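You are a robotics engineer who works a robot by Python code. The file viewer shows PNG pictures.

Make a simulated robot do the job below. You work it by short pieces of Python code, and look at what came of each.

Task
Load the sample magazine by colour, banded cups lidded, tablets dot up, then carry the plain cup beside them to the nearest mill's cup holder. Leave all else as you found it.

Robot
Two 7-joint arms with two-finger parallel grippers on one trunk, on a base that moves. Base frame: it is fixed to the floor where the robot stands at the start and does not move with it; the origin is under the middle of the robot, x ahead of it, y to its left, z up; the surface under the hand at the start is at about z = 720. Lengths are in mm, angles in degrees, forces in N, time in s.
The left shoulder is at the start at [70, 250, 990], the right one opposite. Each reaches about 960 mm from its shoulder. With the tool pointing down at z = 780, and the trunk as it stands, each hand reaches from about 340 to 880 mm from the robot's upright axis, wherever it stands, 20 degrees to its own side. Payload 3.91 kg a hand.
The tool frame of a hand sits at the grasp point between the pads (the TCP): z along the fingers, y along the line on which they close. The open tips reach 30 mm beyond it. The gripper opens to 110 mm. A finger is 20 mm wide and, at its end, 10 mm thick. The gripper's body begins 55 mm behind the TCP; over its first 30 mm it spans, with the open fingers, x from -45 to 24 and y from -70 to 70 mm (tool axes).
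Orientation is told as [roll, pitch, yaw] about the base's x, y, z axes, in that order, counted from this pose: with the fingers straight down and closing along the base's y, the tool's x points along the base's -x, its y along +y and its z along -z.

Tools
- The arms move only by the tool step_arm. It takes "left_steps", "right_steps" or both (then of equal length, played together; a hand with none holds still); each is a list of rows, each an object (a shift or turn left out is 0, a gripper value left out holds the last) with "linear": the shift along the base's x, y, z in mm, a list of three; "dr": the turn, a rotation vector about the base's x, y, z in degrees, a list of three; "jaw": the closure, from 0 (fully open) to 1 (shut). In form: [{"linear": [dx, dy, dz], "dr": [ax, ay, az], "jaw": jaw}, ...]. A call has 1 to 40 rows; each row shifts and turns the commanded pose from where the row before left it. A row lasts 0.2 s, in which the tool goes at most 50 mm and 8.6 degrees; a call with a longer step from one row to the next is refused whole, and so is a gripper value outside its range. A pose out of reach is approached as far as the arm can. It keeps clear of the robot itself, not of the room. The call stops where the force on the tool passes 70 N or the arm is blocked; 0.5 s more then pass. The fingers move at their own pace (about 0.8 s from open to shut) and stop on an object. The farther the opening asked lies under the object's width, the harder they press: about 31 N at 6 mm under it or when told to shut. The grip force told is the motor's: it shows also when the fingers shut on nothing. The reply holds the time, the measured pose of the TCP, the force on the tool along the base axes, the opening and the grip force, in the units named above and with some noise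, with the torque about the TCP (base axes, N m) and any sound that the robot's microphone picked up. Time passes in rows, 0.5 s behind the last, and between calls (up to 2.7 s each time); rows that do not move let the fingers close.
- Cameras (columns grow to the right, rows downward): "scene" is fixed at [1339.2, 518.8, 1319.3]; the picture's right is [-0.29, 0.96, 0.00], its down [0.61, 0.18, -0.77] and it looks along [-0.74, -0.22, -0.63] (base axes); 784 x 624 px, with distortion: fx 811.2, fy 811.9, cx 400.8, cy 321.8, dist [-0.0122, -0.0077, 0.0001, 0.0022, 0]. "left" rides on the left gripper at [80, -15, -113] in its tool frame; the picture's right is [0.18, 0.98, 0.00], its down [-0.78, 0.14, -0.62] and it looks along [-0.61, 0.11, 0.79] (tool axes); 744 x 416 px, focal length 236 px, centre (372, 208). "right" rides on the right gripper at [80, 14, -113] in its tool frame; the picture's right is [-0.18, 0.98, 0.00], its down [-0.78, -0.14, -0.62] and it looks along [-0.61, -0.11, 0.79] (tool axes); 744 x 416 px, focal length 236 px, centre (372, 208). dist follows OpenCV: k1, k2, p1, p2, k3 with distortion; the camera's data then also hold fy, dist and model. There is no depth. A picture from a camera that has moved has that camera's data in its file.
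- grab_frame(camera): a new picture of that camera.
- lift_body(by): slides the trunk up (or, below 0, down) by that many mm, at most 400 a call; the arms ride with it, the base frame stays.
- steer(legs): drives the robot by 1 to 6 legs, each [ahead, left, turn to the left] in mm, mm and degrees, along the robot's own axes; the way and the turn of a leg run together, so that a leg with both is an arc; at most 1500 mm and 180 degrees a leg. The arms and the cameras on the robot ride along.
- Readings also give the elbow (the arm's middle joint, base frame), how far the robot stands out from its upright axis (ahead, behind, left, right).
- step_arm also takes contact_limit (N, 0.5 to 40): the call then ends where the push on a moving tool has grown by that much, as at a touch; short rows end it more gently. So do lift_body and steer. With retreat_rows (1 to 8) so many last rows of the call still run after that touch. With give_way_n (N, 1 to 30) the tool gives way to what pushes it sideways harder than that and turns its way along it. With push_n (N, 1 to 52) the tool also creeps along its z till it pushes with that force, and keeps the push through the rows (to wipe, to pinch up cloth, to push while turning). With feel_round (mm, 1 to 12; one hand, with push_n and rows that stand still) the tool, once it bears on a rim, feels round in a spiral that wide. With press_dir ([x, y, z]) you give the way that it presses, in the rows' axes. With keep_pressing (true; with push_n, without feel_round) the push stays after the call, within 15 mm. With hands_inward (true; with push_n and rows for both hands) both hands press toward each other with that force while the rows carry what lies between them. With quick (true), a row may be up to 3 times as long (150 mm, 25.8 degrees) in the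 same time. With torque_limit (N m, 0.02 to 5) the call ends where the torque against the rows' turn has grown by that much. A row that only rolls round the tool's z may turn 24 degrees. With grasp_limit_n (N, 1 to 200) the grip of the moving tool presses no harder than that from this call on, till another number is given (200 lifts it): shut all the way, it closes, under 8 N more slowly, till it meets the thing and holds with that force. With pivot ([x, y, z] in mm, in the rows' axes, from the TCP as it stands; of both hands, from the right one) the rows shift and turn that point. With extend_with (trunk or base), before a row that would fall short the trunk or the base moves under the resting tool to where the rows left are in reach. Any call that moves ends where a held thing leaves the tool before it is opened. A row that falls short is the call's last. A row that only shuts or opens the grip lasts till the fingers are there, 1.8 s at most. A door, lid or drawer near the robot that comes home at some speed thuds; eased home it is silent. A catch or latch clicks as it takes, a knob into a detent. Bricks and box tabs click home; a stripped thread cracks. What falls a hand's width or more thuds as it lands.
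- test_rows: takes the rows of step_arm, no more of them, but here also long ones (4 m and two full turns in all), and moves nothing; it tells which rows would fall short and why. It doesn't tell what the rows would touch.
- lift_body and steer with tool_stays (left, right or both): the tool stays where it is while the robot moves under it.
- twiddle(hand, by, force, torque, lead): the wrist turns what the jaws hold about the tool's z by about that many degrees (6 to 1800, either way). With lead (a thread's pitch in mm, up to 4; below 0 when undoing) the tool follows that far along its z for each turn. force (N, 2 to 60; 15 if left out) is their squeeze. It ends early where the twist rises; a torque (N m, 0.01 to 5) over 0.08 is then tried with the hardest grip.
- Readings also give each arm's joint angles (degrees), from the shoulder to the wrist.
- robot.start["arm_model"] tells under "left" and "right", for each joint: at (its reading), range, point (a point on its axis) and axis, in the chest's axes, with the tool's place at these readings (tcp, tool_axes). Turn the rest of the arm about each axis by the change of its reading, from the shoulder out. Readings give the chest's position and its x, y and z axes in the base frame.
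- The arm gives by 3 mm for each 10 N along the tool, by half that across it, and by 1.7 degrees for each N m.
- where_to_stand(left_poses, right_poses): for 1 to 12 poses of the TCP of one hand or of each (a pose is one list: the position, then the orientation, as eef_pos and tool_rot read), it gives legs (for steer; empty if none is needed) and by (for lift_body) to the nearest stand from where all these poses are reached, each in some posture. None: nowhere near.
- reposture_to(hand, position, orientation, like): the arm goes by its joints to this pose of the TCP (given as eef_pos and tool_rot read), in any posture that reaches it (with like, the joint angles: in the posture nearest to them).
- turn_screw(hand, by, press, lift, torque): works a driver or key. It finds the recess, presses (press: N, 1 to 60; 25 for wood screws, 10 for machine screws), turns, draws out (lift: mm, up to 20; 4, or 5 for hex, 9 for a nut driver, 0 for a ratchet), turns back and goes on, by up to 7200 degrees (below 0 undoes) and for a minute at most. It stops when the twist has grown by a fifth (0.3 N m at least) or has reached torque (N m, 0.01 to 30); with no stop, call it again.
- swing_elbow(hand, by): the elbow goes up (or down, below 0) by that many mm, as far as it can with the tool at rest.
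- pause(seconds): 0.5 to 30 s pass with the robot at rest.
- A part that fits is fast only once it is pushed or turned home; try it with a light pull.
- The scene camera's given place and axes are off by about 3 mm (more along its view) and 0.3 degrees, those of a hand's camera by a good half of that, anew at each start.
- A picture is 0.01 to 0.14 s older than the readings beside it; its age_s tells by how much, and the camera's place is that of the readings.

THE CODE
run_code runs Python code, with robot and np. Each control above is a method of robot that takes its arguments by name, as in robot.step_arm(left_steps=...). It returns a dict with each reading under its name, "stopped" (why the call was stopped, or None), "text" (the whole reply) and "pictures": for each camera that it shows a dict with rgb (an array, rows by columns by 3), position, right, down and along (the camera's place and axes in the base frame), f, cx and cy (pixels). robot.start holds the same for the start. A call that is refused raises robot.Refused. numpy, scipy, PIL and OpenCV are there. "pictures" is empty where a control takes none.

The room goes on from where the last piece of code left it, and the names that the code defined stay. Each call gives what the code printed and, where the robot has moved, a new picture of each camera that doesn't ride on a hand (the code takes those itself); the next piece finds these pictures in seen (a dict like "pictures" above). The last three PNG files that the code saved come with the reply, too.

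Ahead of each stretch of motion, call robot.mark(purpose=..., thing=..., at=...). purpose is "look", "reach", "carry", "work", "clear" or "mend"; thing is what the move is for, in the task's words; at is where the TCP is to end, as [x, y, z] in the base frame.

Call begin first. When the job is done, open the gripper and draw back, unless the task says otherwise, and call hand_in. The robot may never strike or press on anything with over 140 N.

Request:
begin()

```text
The code runs in /workdir/runs/start0.
time_s: 0.0
left_eef_pos: [434.6, 460.6, 955.1]
left_tool_rot: [0.0, 0.1, 0.0]
left_wrist_force: [0.1, -0.3, 0.3]
left_torque: [0.01, -0.02, 0.02]
left_finger_gap: 109.8
left_finger_force: 0.1
left_joint angles: [78.6, 80.5, -51.5, 115.5, 100.5, -115.2, 36.7]
left_elbow: [152.8, 640.3, 985.3]
right_eef_pos: [586.2, 38.5, 967.8]
right_tool_rot: [-0.2, 0.1, 0.1]
right_wrist_force: [-0.9, -0.1, -0.1]
right_torque: [-0.01, 0.02, 0.03]
right_finger_gap: 110.0
right_finger_force: 0.1
right_joint angles: [90.7, 6.8, -64.5, 81.1, 86.4, -115.3, 73.6]
right_elbow: [468.6, -281.0, 999.8]
trunk travel left (down, up): [-425.0, 515.0]
robot x, y, heading: [2.3, 1.6, 0.1]
stands out: [636.0, 290.0, 720.0, 357.0]
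chest position: [2.2, 1.8, 989.2]
chest axes: [[1.0, 0.0, -0.0036], [0.0, 1.0, -0.0019], [0.0036, 0.0019, 1.0]]
at 0 s; pictures: scene
```

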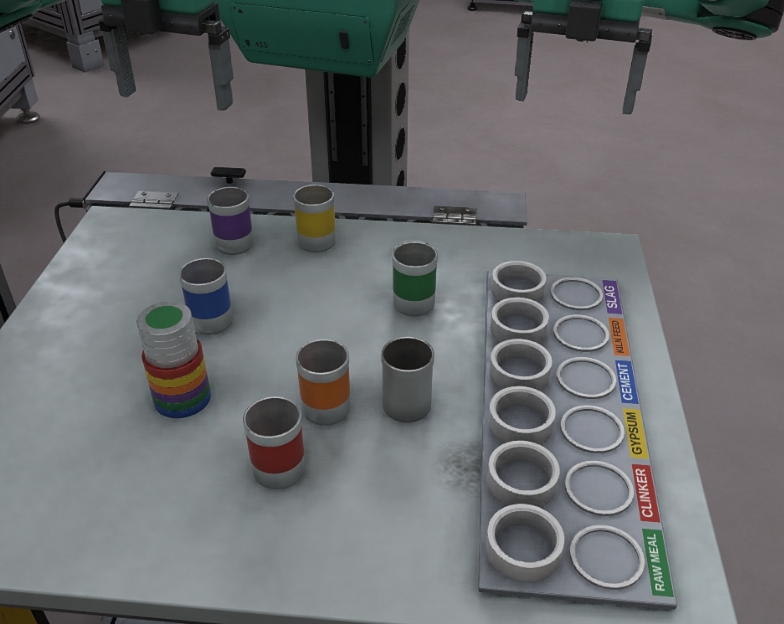

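```python
from PIL import Image
import cv2, json
print(robot.start.keys())
for k,v in robot.start.items():
    if k not in ('pictures','text'): print(k, v)
P={}
for c in ['scene','left','right']:
    r=robot.grab_frame(camera=c)
    p=r['pictures'][c]
    P[c]=p
    print(c,{k:v for k,v in p.items() if k!='rgb'})
    im=Image.fromarray(p['rgb']); im=im.resize((im.width*2,im.height*2),Image.LANCZOS); im.save(f'{c}0.png')
```

```text
dict_keys(['stopped', 'text', 'time_s', 'left_eef_pos', 'left_tool_rot', 'left_wrist_force', 'left_torque', 'left_finger_gap', 'left_finger_force', 'left_joint angles', 'left_elbow', 'right_eef_pos', 'right_tool_rot', 'right_wrist_force', 'right_torque', 'right_finger_gap', 'right_finger_force', 'right_joint angles', 'right_elbow', 'trunk travel left (down, up)', 'robot x, y, heading', 'stands out', 'chest position', 'chest axes', 'pictures', 'arm_model'])
stopped None
time_s 0.0
left_eef_pos [434.6, 460.6, 955.1]
left_tool_rot [0.0, 0.1, 0.0]
left_wrist_force [0.1, -0.3, 0.3]
left_torque [0.01, -0.02, 0.02]
left_finger_gap 109.8
left_finger_force 0.1
left_joint angles [78.6, 80.5, -51.5, 115.5, 100.5, -115.2, 36.7]
left_elbow [152.8, 640.3, 985.3]
right_eef_pos [586.2, 38.5, 967.8]
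right_tool_rot [-0.2, 0.1, 0.1]
right_wrist_force [-0.9, -0.1, -0.1]
right_torque [-0.01, 0.02, 0.03]
right_finger_gap 110.0
right_finger_force 0.1
right_joint angles [90.7, 6.8, -64.5, 81.1, 86.4, -115.3, 73.6]
right_elbow [468.6, -281.0, 999.8]
trunk travel left (down, up) [-425.0, 515.0]
robot x, y, heading [2.3, 1.6, 0.1]
stands out [636.0, 290.0, 720.0, 357.0]
chest position [2.2, 1.8, 989.2]
chest axes [[1.0, 0.0, -0.0036], [0.0, 1.0, -0.0019], [0.0036, 0.0019, 1.0]]
arm_model {'left': {'at': [78.63, 80.51, -51.52, 115.46, 100.54, -115.22, 36.67], 'range': [[-66.0, 170.0], [-23.0, 147.0], [-147.0, 147.0], [2.0, 144.0], [-164.0, 164.0], [-115.0, 115.0], [-172.0, 172.0]], 'point': [[66.5, 172.5, 0.9], [66.5, 248.1, 1.0], [85.9, 366.5, -2.6], [148.7, 640.1, -1.8], [244.8, 592.7, 52.4], [426.8, 456.5, 160.3], [427.1, 456.7, 105.3]], 'axis': [[0.0, -1.0, -0.0019], [0.1936, -0.0018, 0.9811], [-0.1617, -0.9864, 0.0301], [0.4505, -0.1009, -0.887], [-0.7232, 0.5413, -0.4289], [-0.5969, -0.8023, -0.0058], [-0.0059, -0.0028, 1.0]], 'slides': [False, False, False, False, False, False, False], 'tcp': [427.9, 457.1, -29.7], 'tool_axes': [[-1.0, -0.0003, -0.0059], [-0.0003, 1.0, 0.0028], [0.0059, 0.0028, -1.0]]}, 'right': {'at': [90.74, 6.84, -64.54, 81.07, 86.41, -115.28, 73.59], 'range': [[-66.0, 170.0], [-23.0, 147.0], [-147.0, 147.0], [2.0, 144.0], [-164.0, 164.0], [-115.0, 115.0], [-172.0, 172.0]], 'point': [[66.5, -176.3, 0.2], [66.5, -251.9, 0.1], [185.6, -266.2, 2.0], [465.6, -281.6, 15.2], [514.9, -184.2, 65.1], [578.6, 33.8, 173.5], [578.9, 33.9, 118.5]], 'axis': [[0.0, -1.0, -0.0019], [0.0164, 0.0019, -0.9999], [0.9927, -0.1192, 0.0161], [-0.066, -0.4285, 0.9011], [0.2533, 0.8663, 0.4305], [0.9591, -0.283, 0.0051], [0.006, 0.0023, -1.0]], 'slides': [False, False, False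, False, False, False, False], 'tcp': [579.7, 34.2, -16.5], 'tool_axes': [[-1.0, 0.0006, -0.006], [0.0006, 1.0, 0.0023], [0.006, 0.0023, -1.0]]}}
scene {'position': array([1339.2,  518.8, 1319.3]), 'right': array([-0.2861,  0.9582,  0.    ]), 'down': array([ 0.6056,  0.1808, -0.7749]), 'along': array([-0.7425, -0.2217, -0.632 ]), 'f': 811.2, 'cx': 400.8, 'cy': 321.8, 'fy': 811.9, 'dist': array([-0.0122, -0.0077,  0.0001,  0.0022,  0.    ]), 'model': 'radial', 'age_s': 0.1}
left {'position': array([ 355.6,  445.6, 1069.2]), 'right': array([-1.785e-01,  9.839e-01, -8.000e-04]), 'down': array([0.7764, 0.1414, 0.6142]), 'along': array([ 0.6044,  0.109 , -0.7892]), 'f': 236.2, 'cx': 372.0, 'cy': 208.0, 'age_s': 0.088}
right {'position': array([ 506.4,   54.1, 1081.6]), 'right': array([1.797e-01, 9.837e-01, 7.000e-04]), 'down': array([ 0.7759, -0.1421,  0.6145]), 'along': array([ 0.6047, -0.1099, -0.7889]), 'f': 236.2, 'cx': 372.0, 'cy': 208.0, 'age_s': 0.094}
at 0 s; pictures: scene0.png, left0.png, right0.png
```

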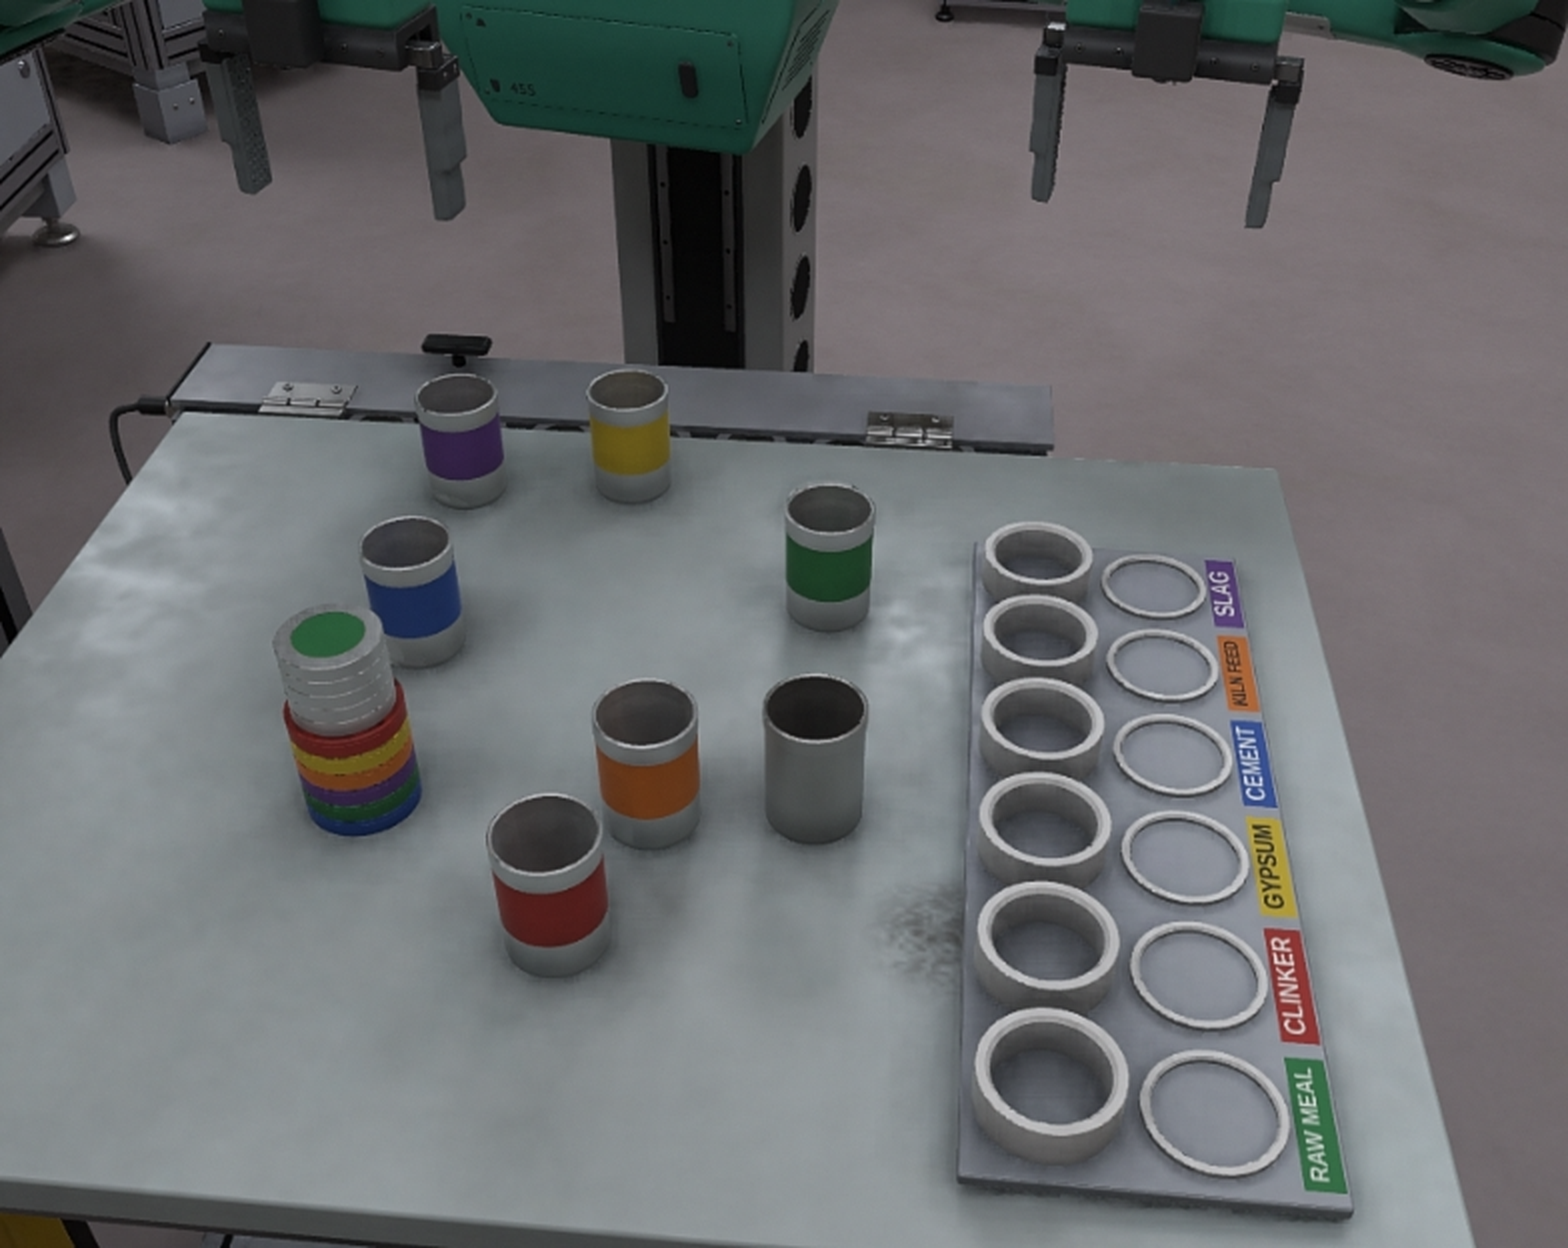

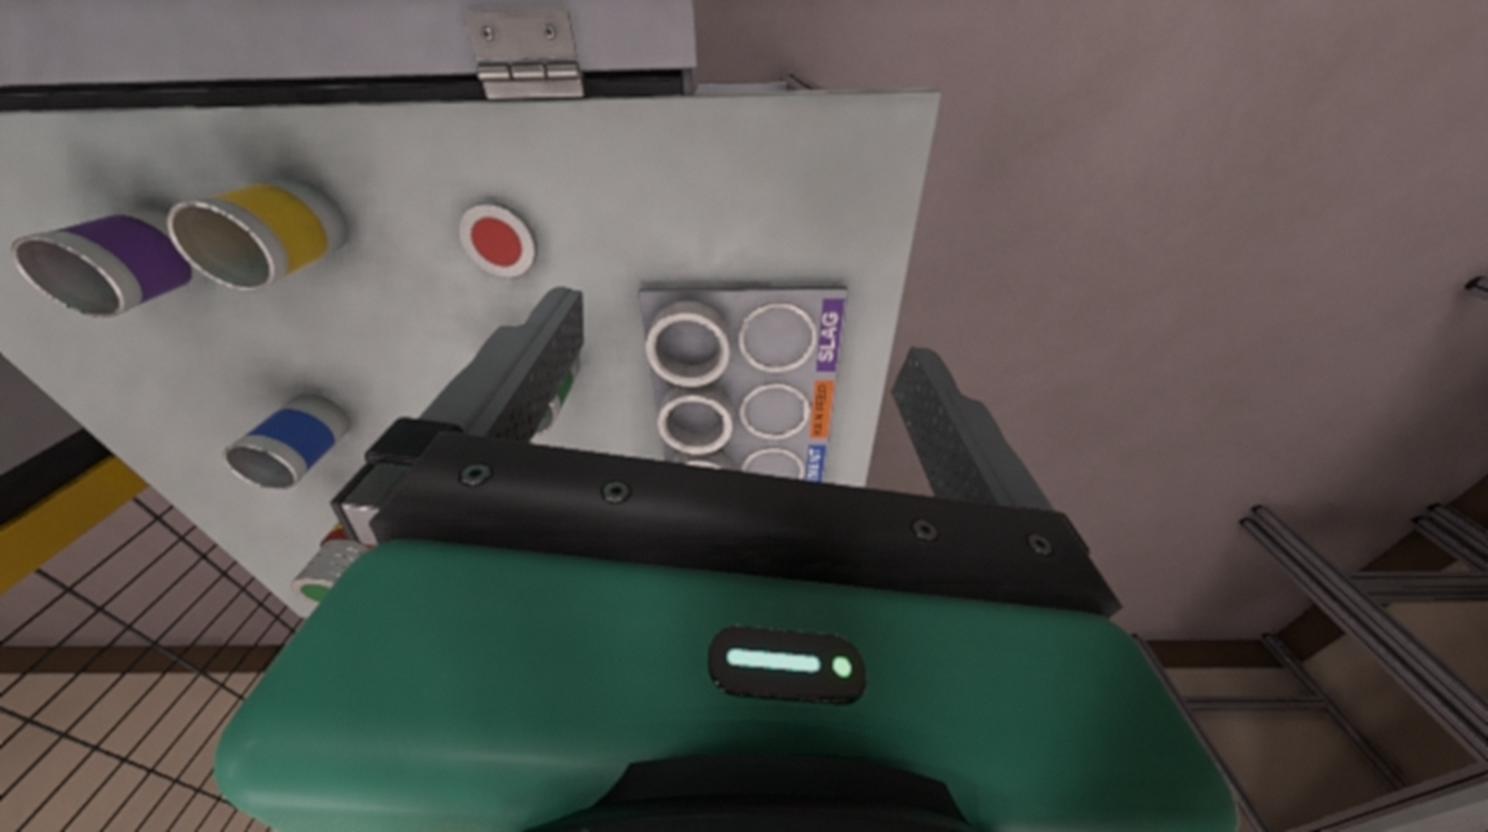

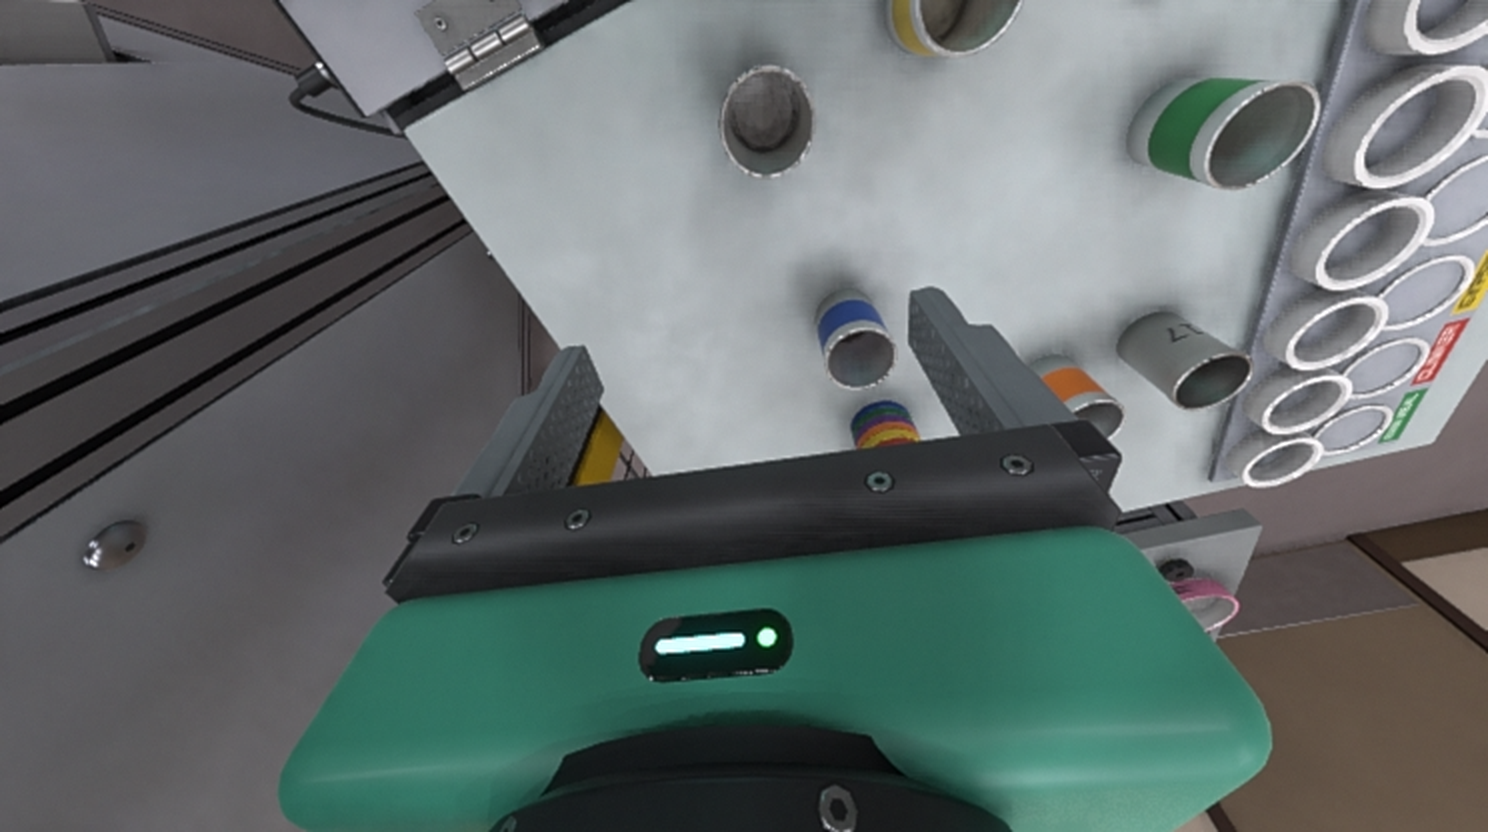

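```python
def ray(p,u,v):
    fy=p.get('fy',p['f'])
    if 'dist' in p and p['dist'] is not None:
        K=np.array([[p['f'],0,p['cx']],[0,fy,p['cy']],[0,0,1.]])
        x,y=cv2.undistortPoints(np.array([[[u,v]]],float),K,np.array(p['dist'],float))[0,0]
    else:
        x=(u-p['cx'])/p['f']; y=(v-p['cy'])/fy
    d=np.array(p['right'])*x+np.array(p['down'])*y+np.array(p['along'])
    return d/np.linalg.norm(d)
def onz(p,u,v,z):
    d=ray(p,u,v); o=np.array(p['position'],float)
    return o+d*(z-o[2])/d[2]
def proj(p,X):
    X=np.atleast_2d(np.array(X,float))-np.array(p['position'])
    R=np.array([p['right'],p['down'],p['along']],float)
    c=X@R.T
    x=c[:,0]/c[:,2]; y=c[:,1]/c[:,2]
    if 'dist' in p and p['dist'] is not None:
        k1,k2,p1,p2,k3=p['dist']; r2=x*x+y*y
        f=1+k1*r2+k2*r2*r2+k3*r2**3
        x,y=x*f+2*p1*x*y+p2*(r2+2*x*x), y*f+p1*(r2+2*y*y)+2*p2*x*y
    return np.stack([p['cx']+p['f']*x,p['cy']+p.get('fy',p['f'])*y],1)
def tri(obs):
    A=np.zeros((3,3)); b=np.zeros(3)
    for p,u,v in obs:
        d=ray(p,u,v); M=np.eye(3)-np.outer(d,d); A+=M; b+=M@np.array(p['position'])
    X=np.linalg.solve(A,b)
    res=[np.linalg.norm((np.eye(3)-np.outer(ray(p,u,v),ray(p,u,v)))@(X-p['position'])) for p,u,v in obs]
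    return X,res
def crop(p,u0,v0,u1,v1,s=6,name='crop.png',grid=10,gain=1.0):
    a=p['rgb'][v0:v1,u0:u1].astype(float)*gain
    im=Image.fromarray(np.clip(a,0,255).astype(np.uint8)).resize(((u1-u0)*s,(v1-v0)*s),Image.BICUBIC)
    from PIL import ImageDraw
    d=ImageDraw.Draw(im)
    if grid:
        for u in range((u0//grid+1)*grid,u1,grid):
            x=(u-u0+0.5)*s; d.line([(x,0),(x,8)],fill=(255,255,0)); d.text((x+2,8),str(u),fill=(255,255,0))
        for v in range((v0//grid+1)*grid,v1,grid):
            y=(v-v0+0.5)*s; d.line([(0,y),(8,y)],fill=(255,255,0)); d.text((10,y-4),str(v),fill=(255,255,0))
    if name: im.save(name)
    return im
def avg(cam,n=6):
    fr=[robot.grab_frame(camera=cam)['pictures'][cam] for i in range(n)]
    p=dict(fr[-1]); p['rgb']=np.mean([f['rgb'].astype(float) for f in fr],0).round().astype(np.uint8)
    return p
S0=P['scene']
crop(S0,120,240,260,430,s=7,name='a.png')
crop(S0,460,240,700,620,s=4,name='b.png',grid=20)
crop(S0,230,310,460,500,s=6,name='c.png')
```

```text
at 0 s; pictures: a.png, b.png, c.png
```

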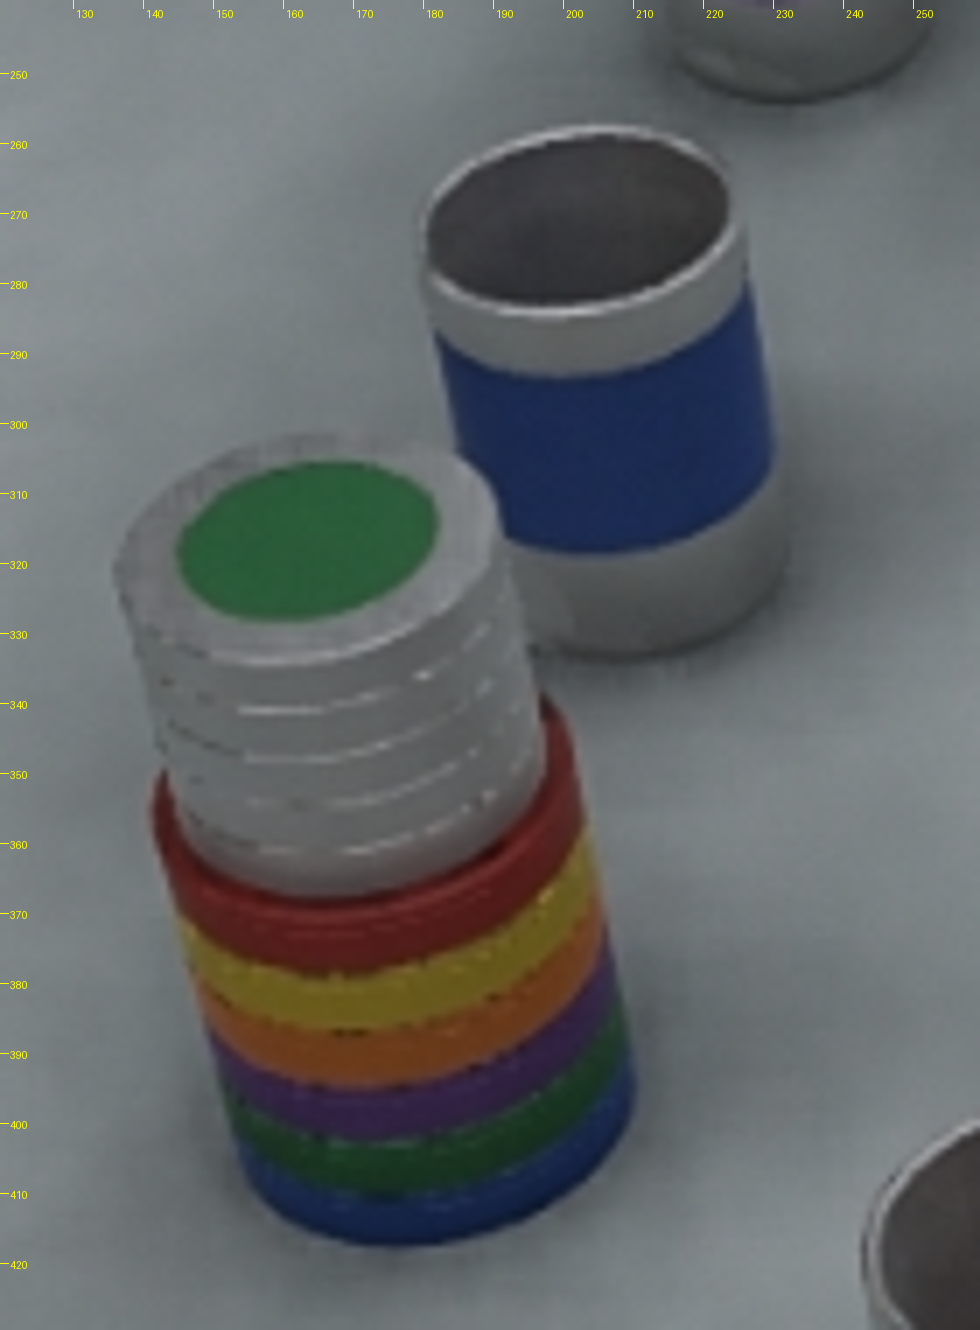

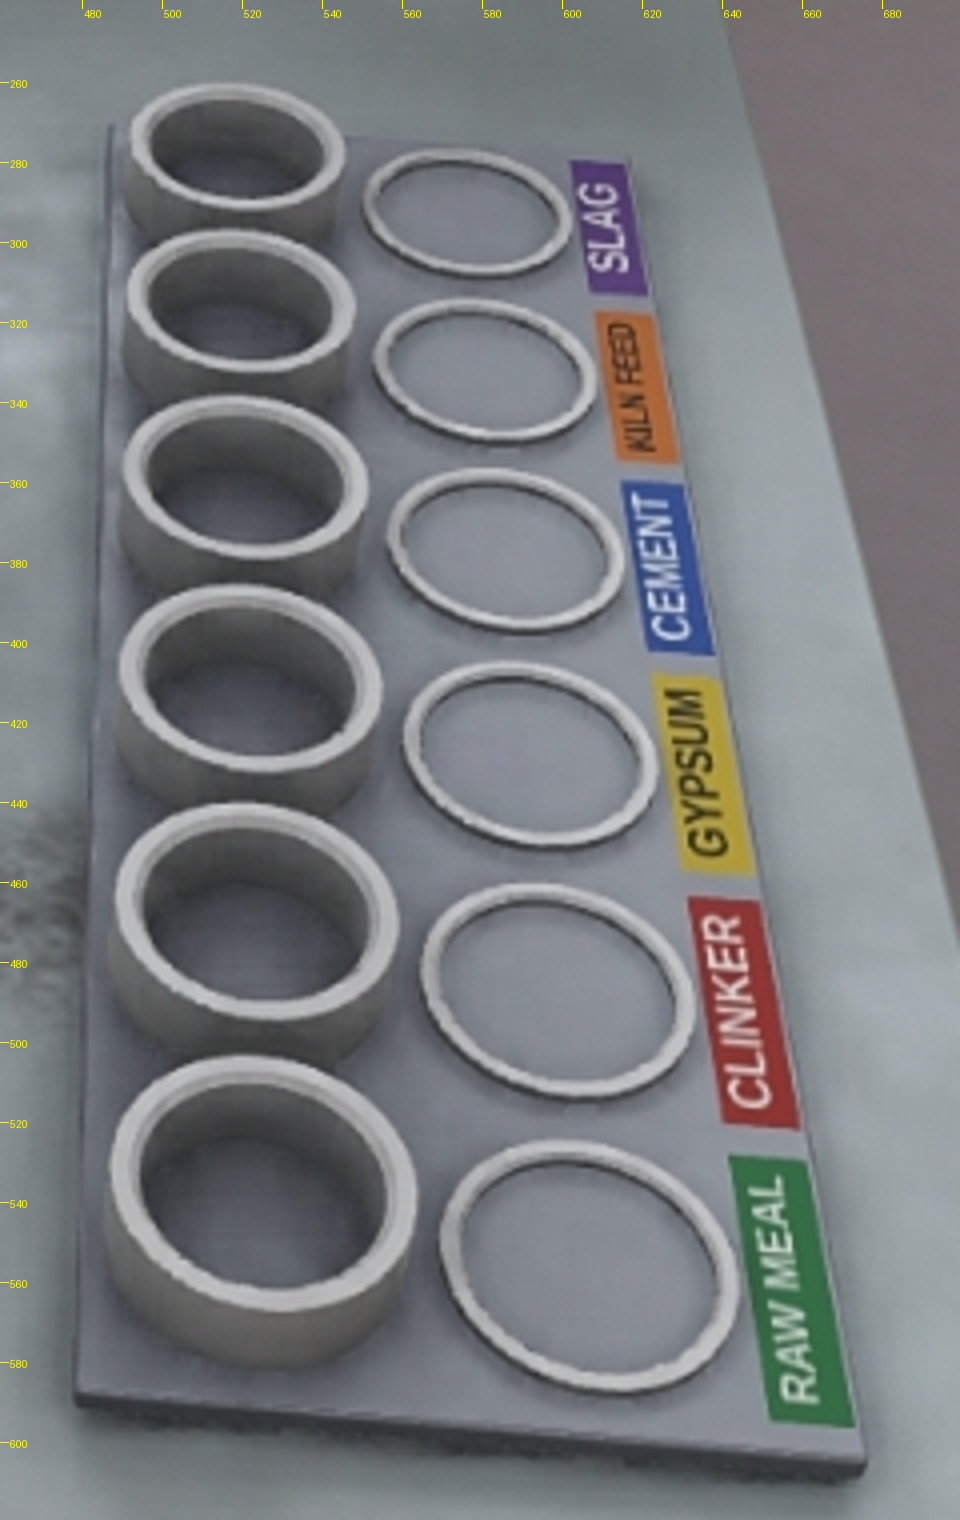

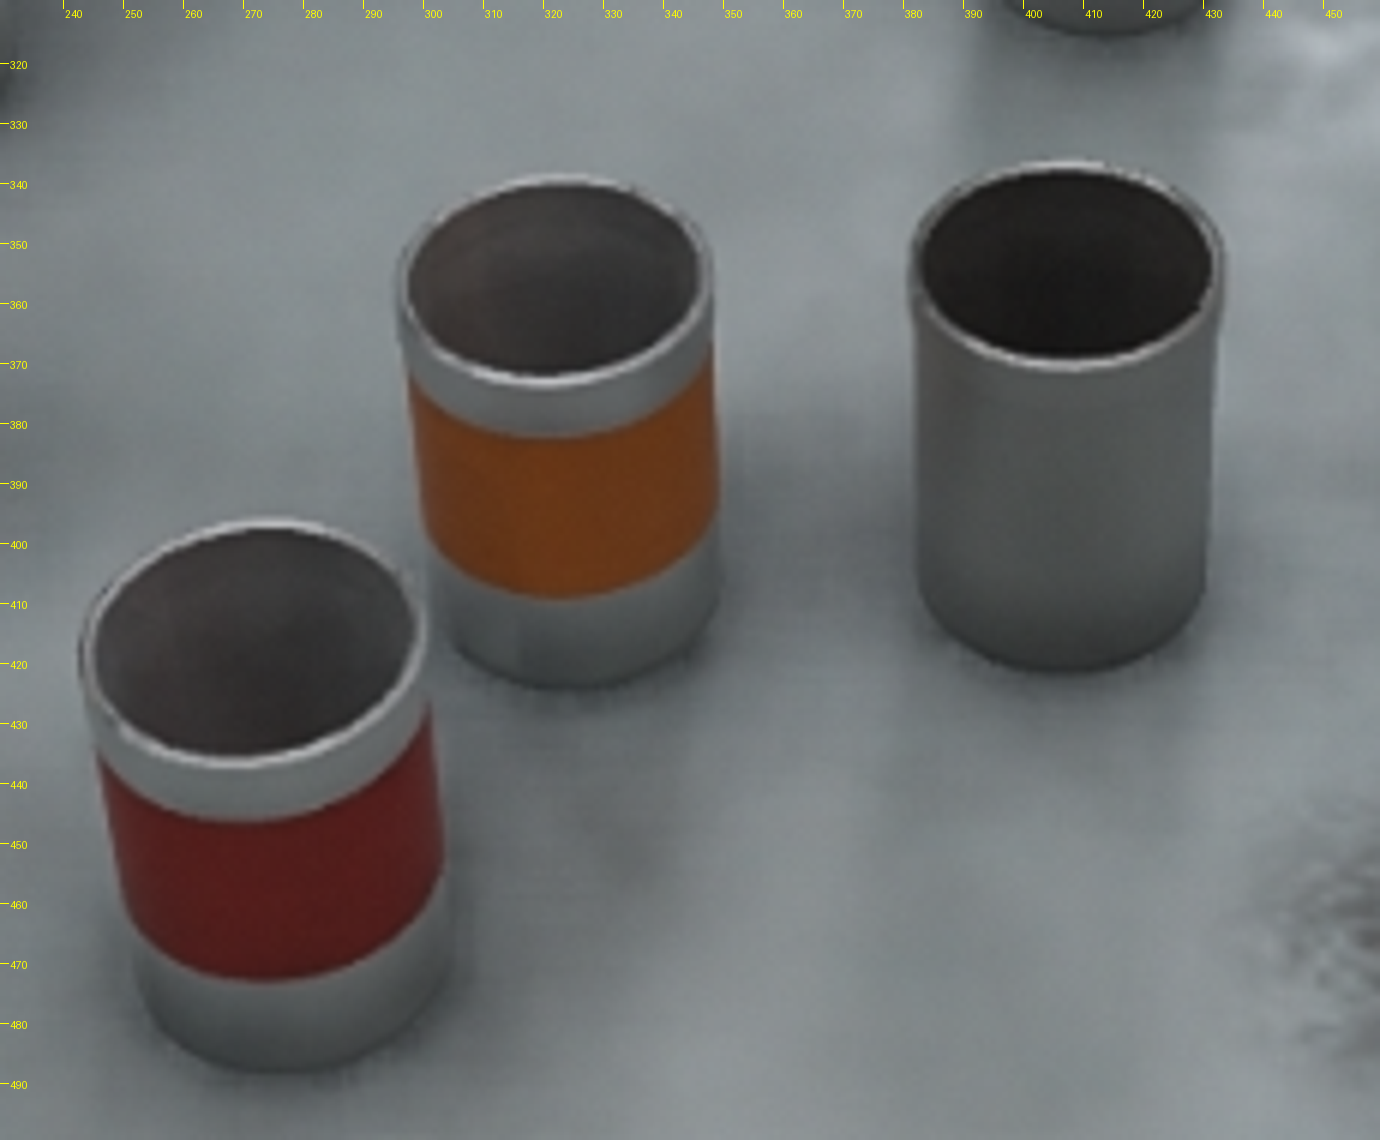

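```python
S0=avg('scene',8); L0=avg('left',8); R0=avg('right',8)
h=lambda x,y:(x/2-0.25,y/2-0.25)
for name,obs in {
 'blue rim':[(S0,202.3,271),(R0,*h(860,358)),(L0,*h(262,465))],
 'purple rim':[(S0,228.5,198),(R0,*h(767,121)),(L0,*h(70,272))],
 'yellow rim':[(S0,313.7,195),(L0,*h(224,243))],
 'green rim':[(S0,414.7,254),(R0,*h(1261,134))],
 'plain rim':[(S0,407,353.7),(R0,*h(1212,380))],
 'slag sock':[(S0,519,276),(L0,*h(688,347))],
 'slag ring':[(S0,576.5,292.5),(L0,*h(777,337))],
 'table corner':[(S0,*h(1277,468)),(L0,*h(939,92))],
 'table corner2':[(S0,*h(180,412)),(R0,*h(405,127))],
 'raw sock':[(S0,525.5,535),(R0,*h(1281,461))],
 'green dot':[(S0,163.5,316.7),(L0,*h(316,591))],
}.items():
    X,res=tri(obs); print(name,X.round(1),np.round(res,1))
print(onz(L0,*h(497,241),730))
crop(L0,0,60,300,320,s=5,name='a.png',grid=20)
crop(R0,340,0,744,260,s=4,name='b.png',grid=20)
crop(L0,200,80,460,260,s=5,name='c.png',grid=20)
```

```text
blue rim [694.4 100.3 788.6] [6.1 4.1 2.9]
purple rim [538.3  55.9 787.4] [5.7 4.7 2.8]
yellow rim [500.6 153.9 785.7] [3.2 3.2]
green rim [592.4 315.  790.9] [3. 3.]
plain rim [759.6 355.5 789.7] [3.6 3.6]
slag sock [543.3 431.9 747. ] [2.9 2.9]
slag ring [531.4 501.1 729.3] [2.7 2.7]
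table corner [355.3 564.3 716. ] [2.7 2.7]
table corner2 [ 509.1 -184.1  716. ] [8.4 8.4]
raw sock [908.4 502.7 749. ] [3.2 3.2]
green dot [817.7 123.2 824. ] [1.9 1.9]
[492.17968895 292.49832901 730.        ]
at 0 s; pictures: a.png, b.png, c.png
```

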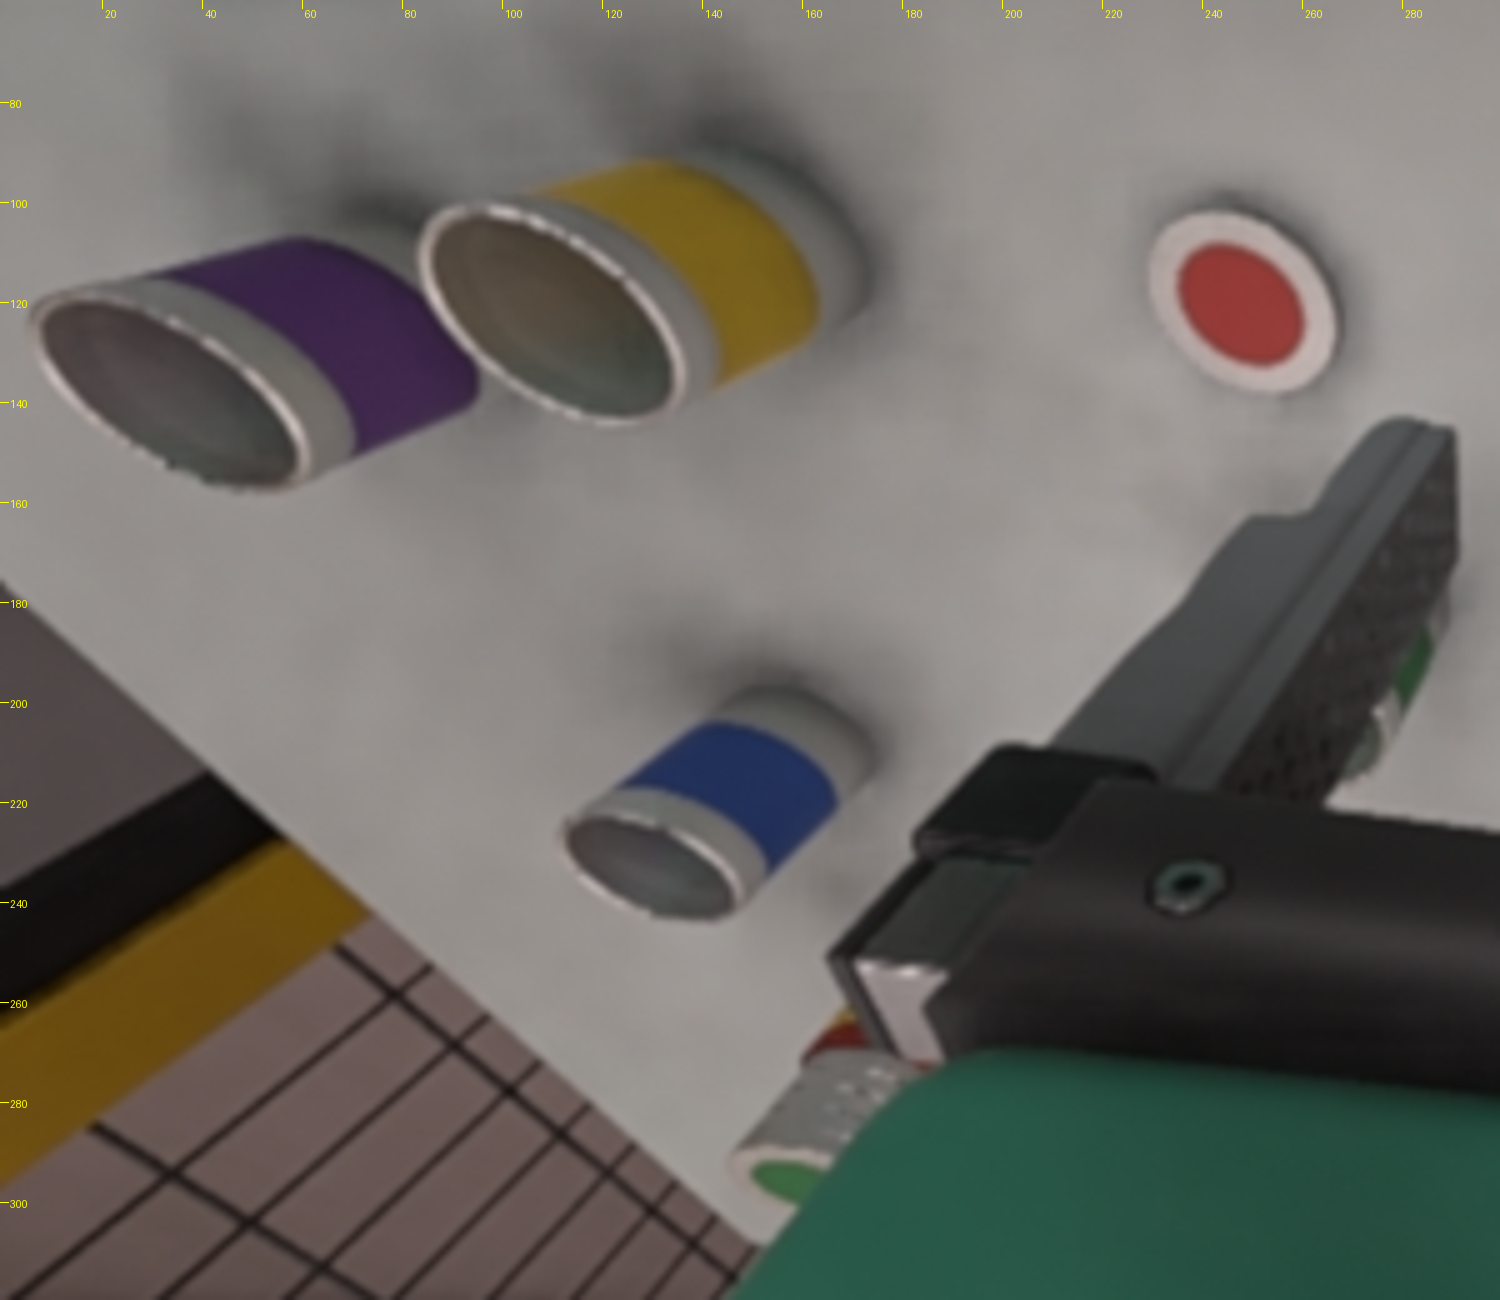

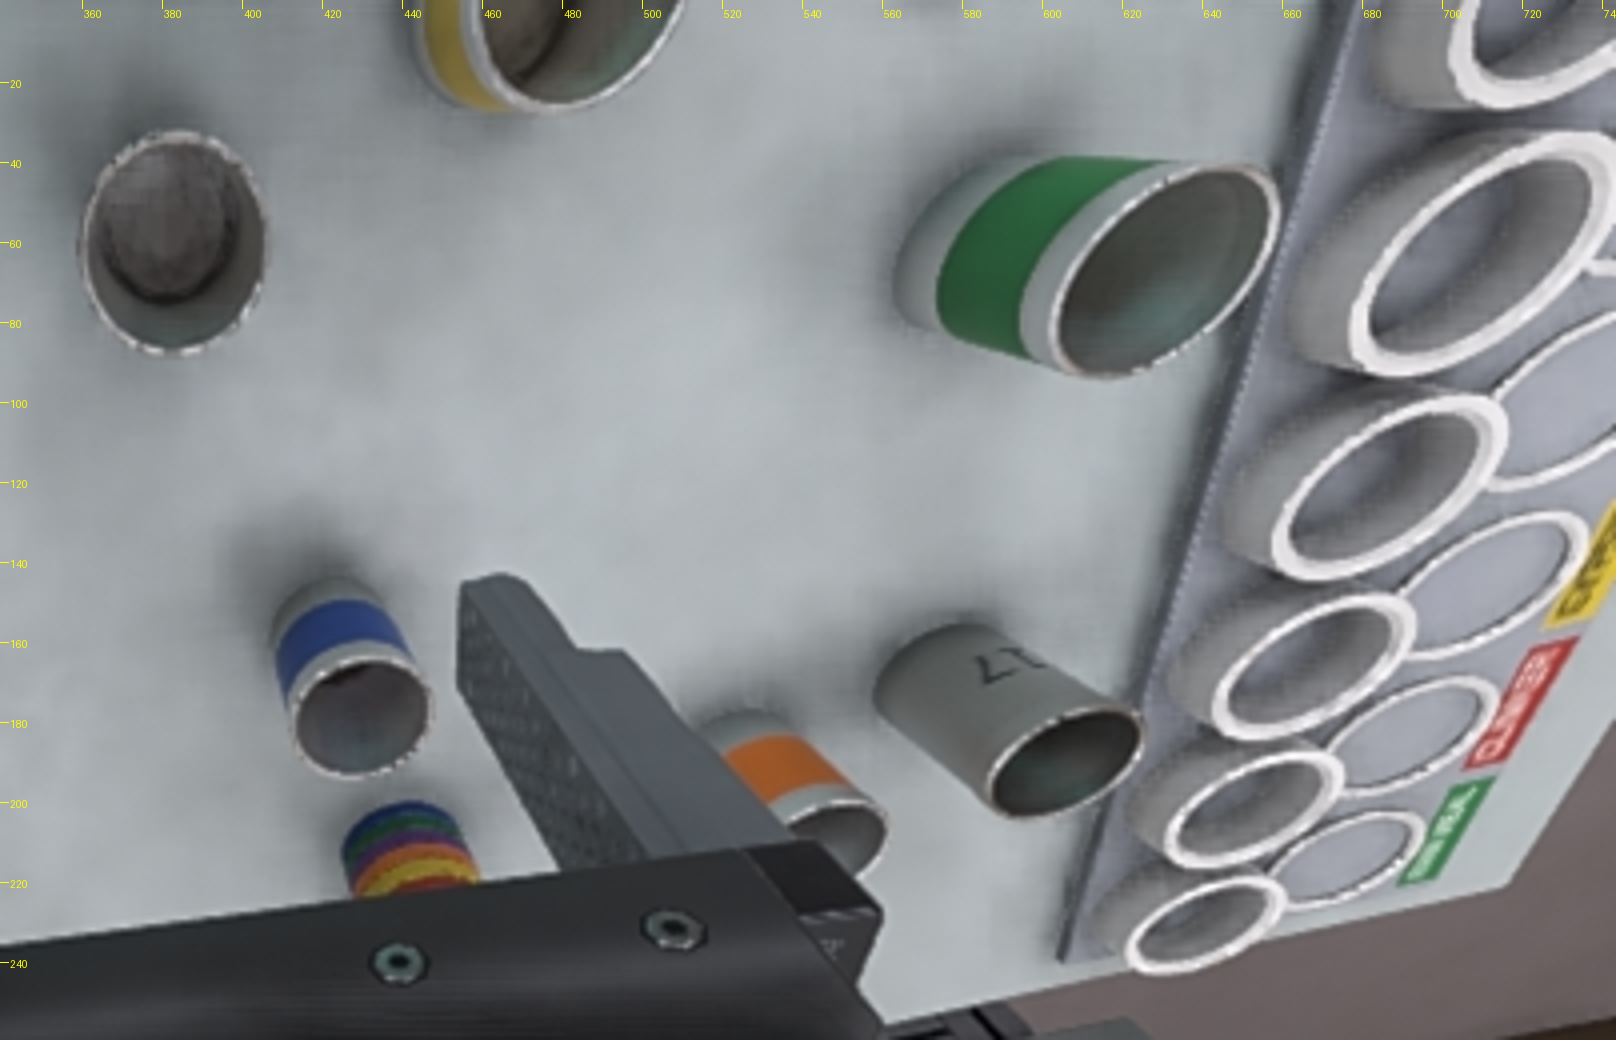

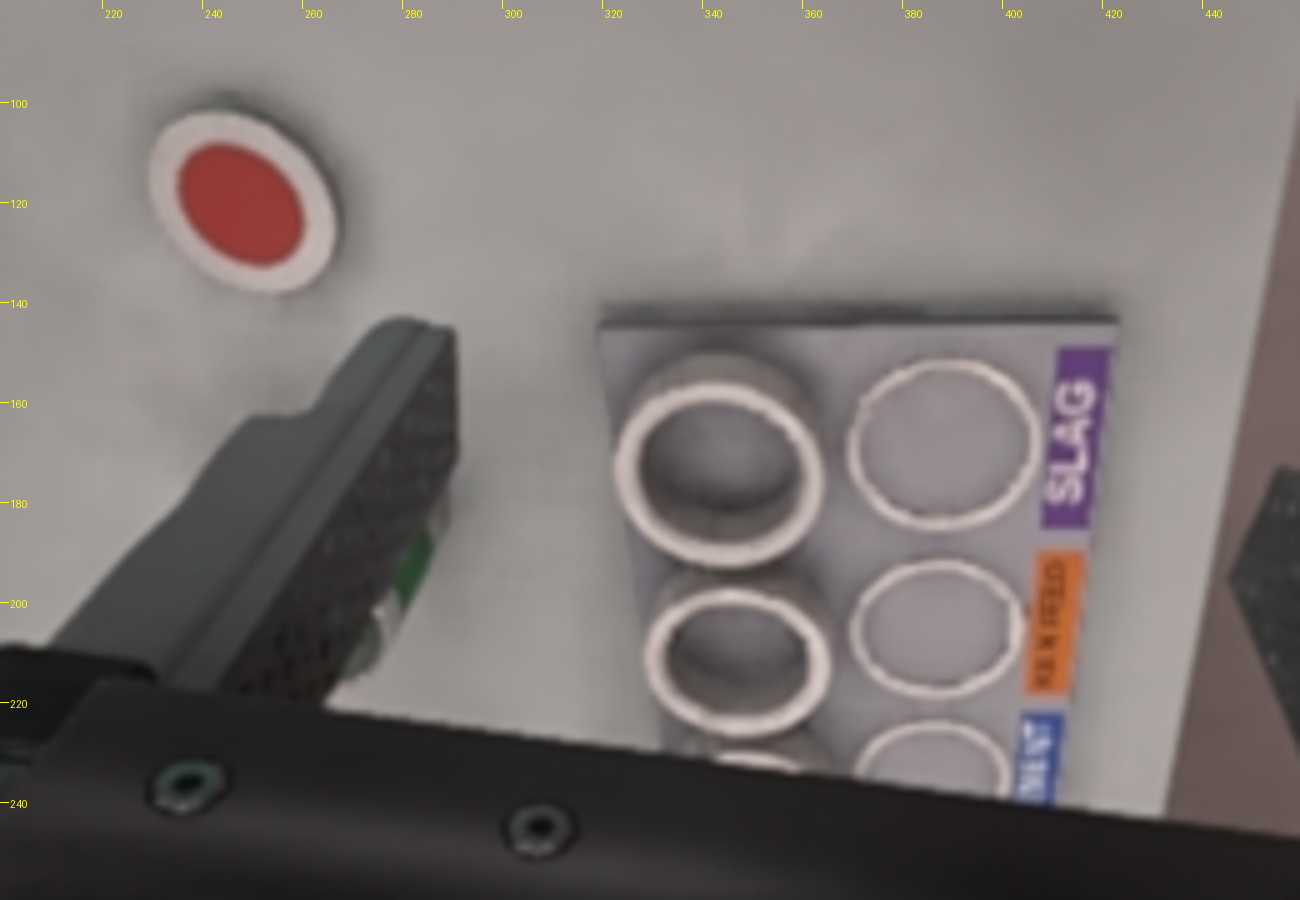

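```python
from scipy.optimize import least_squares
from scipy.ndimage import map_coordinates, gaussian_filter
from scipy.spatial.transform import Rotation as Rot
from PIL import ImageDraw
def circ(c,r,n=90,a0=0,a1=360):
    t=np.radians(np.linspace(a0,a1,n,endpoint=(a1-a0<360)))
    return np.stack([c[0]+r*np.cos(t),c[1]+r*np.sin(t),np.full(n,float(c[2]))],1)
def ridge_pts(p,c,r,w=3.0,n=72,mode='ridge',chan=None,a0=0,a1=360,sig=0.6):
    g=p['rgb'].astype(float)
    g=g.mean(2) if chan is None else g@np.array(chan,float)
    g=gaussian_filter(g,sig)
    uv=proj(p,circ(c,r,n,a0,a1)); uo=proj(p,circ(c,r+0.3,n,a0,a1))
    ut=proj(p,circ(c,r,n,a0+0.5,a1+0.5))-uv
    nr=np.stack([ut[:,1],-ut[:,0]],1); nr/=np.linalg.norm(nr,axis=1)[:,None]
    nr*=np.sign(((uo-uv)*nr).sum(1))[:,None]
    s=np.arange(-w,w+1e-6,0.1); out=[]
    for q,m in zip(uv,nr):
        pts=q+s[:,None]*m
        if pts.min()<1 or pts[:,0].max()>g.shape[1]-2 or pts[:,1].max()>g.shape[0]-2: continue
        v=map_coordinates(g,[pts[:,1],pts[:,0]],order=3,prefilter=False)
        if mode=='ridge': sc=-np.gradient(np.gradient(v))
        elif mode=='max': sc=v
        elif mode=='up': sc=np.gradient(v)
        elif mode=='down': sc=-np.gradient(v)
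        else: sc=np.abs(np.gradient(v))
        i=np.argmax(sc)
        if 0<i<len(s)-1: out.append(pts[i])
    return np.array(out)
def fit_plane_circle(p,pts,z,c0,r0,fixr=False):
    X=np.array([onz(p,u,v,z) for u,v in pts])[:,:2]
    f=lambda q: np.linalg.norm(X-q[:2],axis=1)-(r0 if fixr else q[2])
    o=least_squares(f,[c0[0],c0[1],r0],loss='cauchy',f_scale=0.4)
    return np.array([o.x[0],o.x[1],z]),o.x[2],np.median(np.abs(o.fun))
def fitc(p,c,r,ws=(4,2.5,2),fixr=False,**k):
    c=np.array(c,float)
    for w in ws:
        pts=ridge_pts(p,c,r,w=w,**k); c,r,e=fit_plane_circle(p,pts,c[2],c,r,fixr)
    return c,r,e,pts
def overlay(p,curves,box=None,s=3,name='o.png',gain=1.0,pts=None):
    H,W=p['rgb'].shape[:2]
    u0,v0,u1,v1=box or (0,0,W,H)
    im=crop(p,u0,v0,u1,v1,s=s,name=None,grid=20,gain=gain); d=ImageDraw.Draw(im)
    for C in curves:
        uv=proj(p,C)
        for u,v in uv:
            x=(u-u0+0.5)*s; y=(v-v0+0.5)*s; d.rectangle([x-0.5,y-0.5,x+0.5,y+0.5],fill=(255,0,255))
    if pts is not None:
        for u,v in pts:
            x=(u-u0+0.5)*s; y=(v-v0+0.5)*s; d.rectangle([x-0.5,y-0.5,x+0.5,y+0.5],fill=(0,255,255))
    im.save(name)
cupuv={'purple':(228.5,198),'yellow':(313.7,195),'blue':(202.3,271),'green':(414.7,254),'orange':(322,356),'plain':(407,353.7),'red':(271.5,416.5)}
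cur=[]; OBS={}
for k,(u,v) in cupuv.items():
    c,r,e,pts=fitc(S0,onz(S0,u,v,789),23); print(k,c.round(1),round(r,2),round(e,2)); cur.append(circ(c,r)); OBS[('cup',k,'S')]=pts
cols=['purple','orange','blue','yellow','red','green']
sockuv=[(519,276),(519.5,314),(521,358),(522,408),(523.5,466),(525.5,534)]
ringuv=[(576.5,292.5),(580.7,331.5),(586,376.5),(592,427.5),(599,486),(607,555)]
for k,(u,v) in zip(cols,sockuv):
    c,r,e,pts=fitc(S0,onz(S0,u,v,748),30,sig=1.2); print('sock',k,c.round(1),round(r,2),round(e,2)); cur.append(circ(c,r)); OBS[('sock',k,'S')]=pts
for k,(u,v) in zip(cols,ringuv):
    c,r,e,pts=fitc(S0,onz(S0,u,v,729),29,sig=1.0); print('ring',k,c.round(1),round(r,2),round(e,2)); cur.append(circ(c,r)); OBS[('ring',k,'S')]=pts
overlay(S0,cur,box=(120,160,700,620),s=3,name='a.png')
print('edges',[onz(S0,*h(*q),718).round() for q in [(0,1176),(1000,1232),(1277,468),(1470,1240),(180,412),(0,660),(210,343),(1052,387)]])
poses=[[908,503,790,0,0,11],[896,572,760,0,0,11],[818,123,800,0,0,11],[538,56,790,0,0,11],[492,292,752,0,0,11],[531,501,760,0,0,11],[885,240,790,0,0,11]]
print(robot.where_to_stand(left_poses=poses))
print(robot.where_to_stand(left_poses=poses,right_poses=[[818,123,820,0,0,11]]))
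```

```text
purple [537.7  48.  789. ] 25.08 0.26
yellow [501.2 151.3 789. ] 24.99 0.23
blue [693.6  92.9 789. ] 25.07 0.31
green [593.  312.3 789. ] 24.91 0.21
orange [789.1 273.5 789. ] 24.91 0.22
plain [761.5 352.7 789. ] 24.93 0.32
red [879.2 259.5 789. ] 24.97 0.19
sock purple [543.9 428.7 748. ] 29.51 0.32
sock orange [616.6 442.9 748. ] 29.73 0.19
sock blue [689.6 457.4 748. ] 29.79 0.24
sock yellow [762.5 471.4 748. ] 30.05 0.22
sock red [835.7 485.6 748. ] 30.15 0.34
sock green [909.5 500.1 748. ] 30.77 0.2
ring purple [530.9 498.  729. ] 28.93 0.24
ring orange [603.6 512.2 729. ] 29.09 0.18
ring blue [676.7 526.5 729. ] 29.16 0.16
ring yellow [749.8 540.8 729. ] 29.28 0.13
ring red [823.1 555.2 729. ] 29.43 0.2
ring green [896.3 569.5 729. ] 29.69 0.19
edges [array([1068.,   85.,  718.]), array([972., 493., 718.]), array([361., 562., 718.]), array([921., 676., 718.]), array([ 509., -193.,  718.]), array([ 781., -136.,  718.]), array([ 414., -229.,  718.]), array([297., 397., 718.])]
{'stopped': None, 'text': 'legs: [[150.0, 75.0, 0.0], [0.0, 0.0, -30.0]]\nby: 200.0', 'legs': [[150.0, 75.0, 0.0], [0.0, 0.0, -30.0]], 'by': 200.0, 'pictures': {}}
{'stopped': None, 'text': 'legs: None\nby: None', 'legs': None, 'by': None, 'pictures': {}}
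at 0 s; pictures: scene, a.png
```

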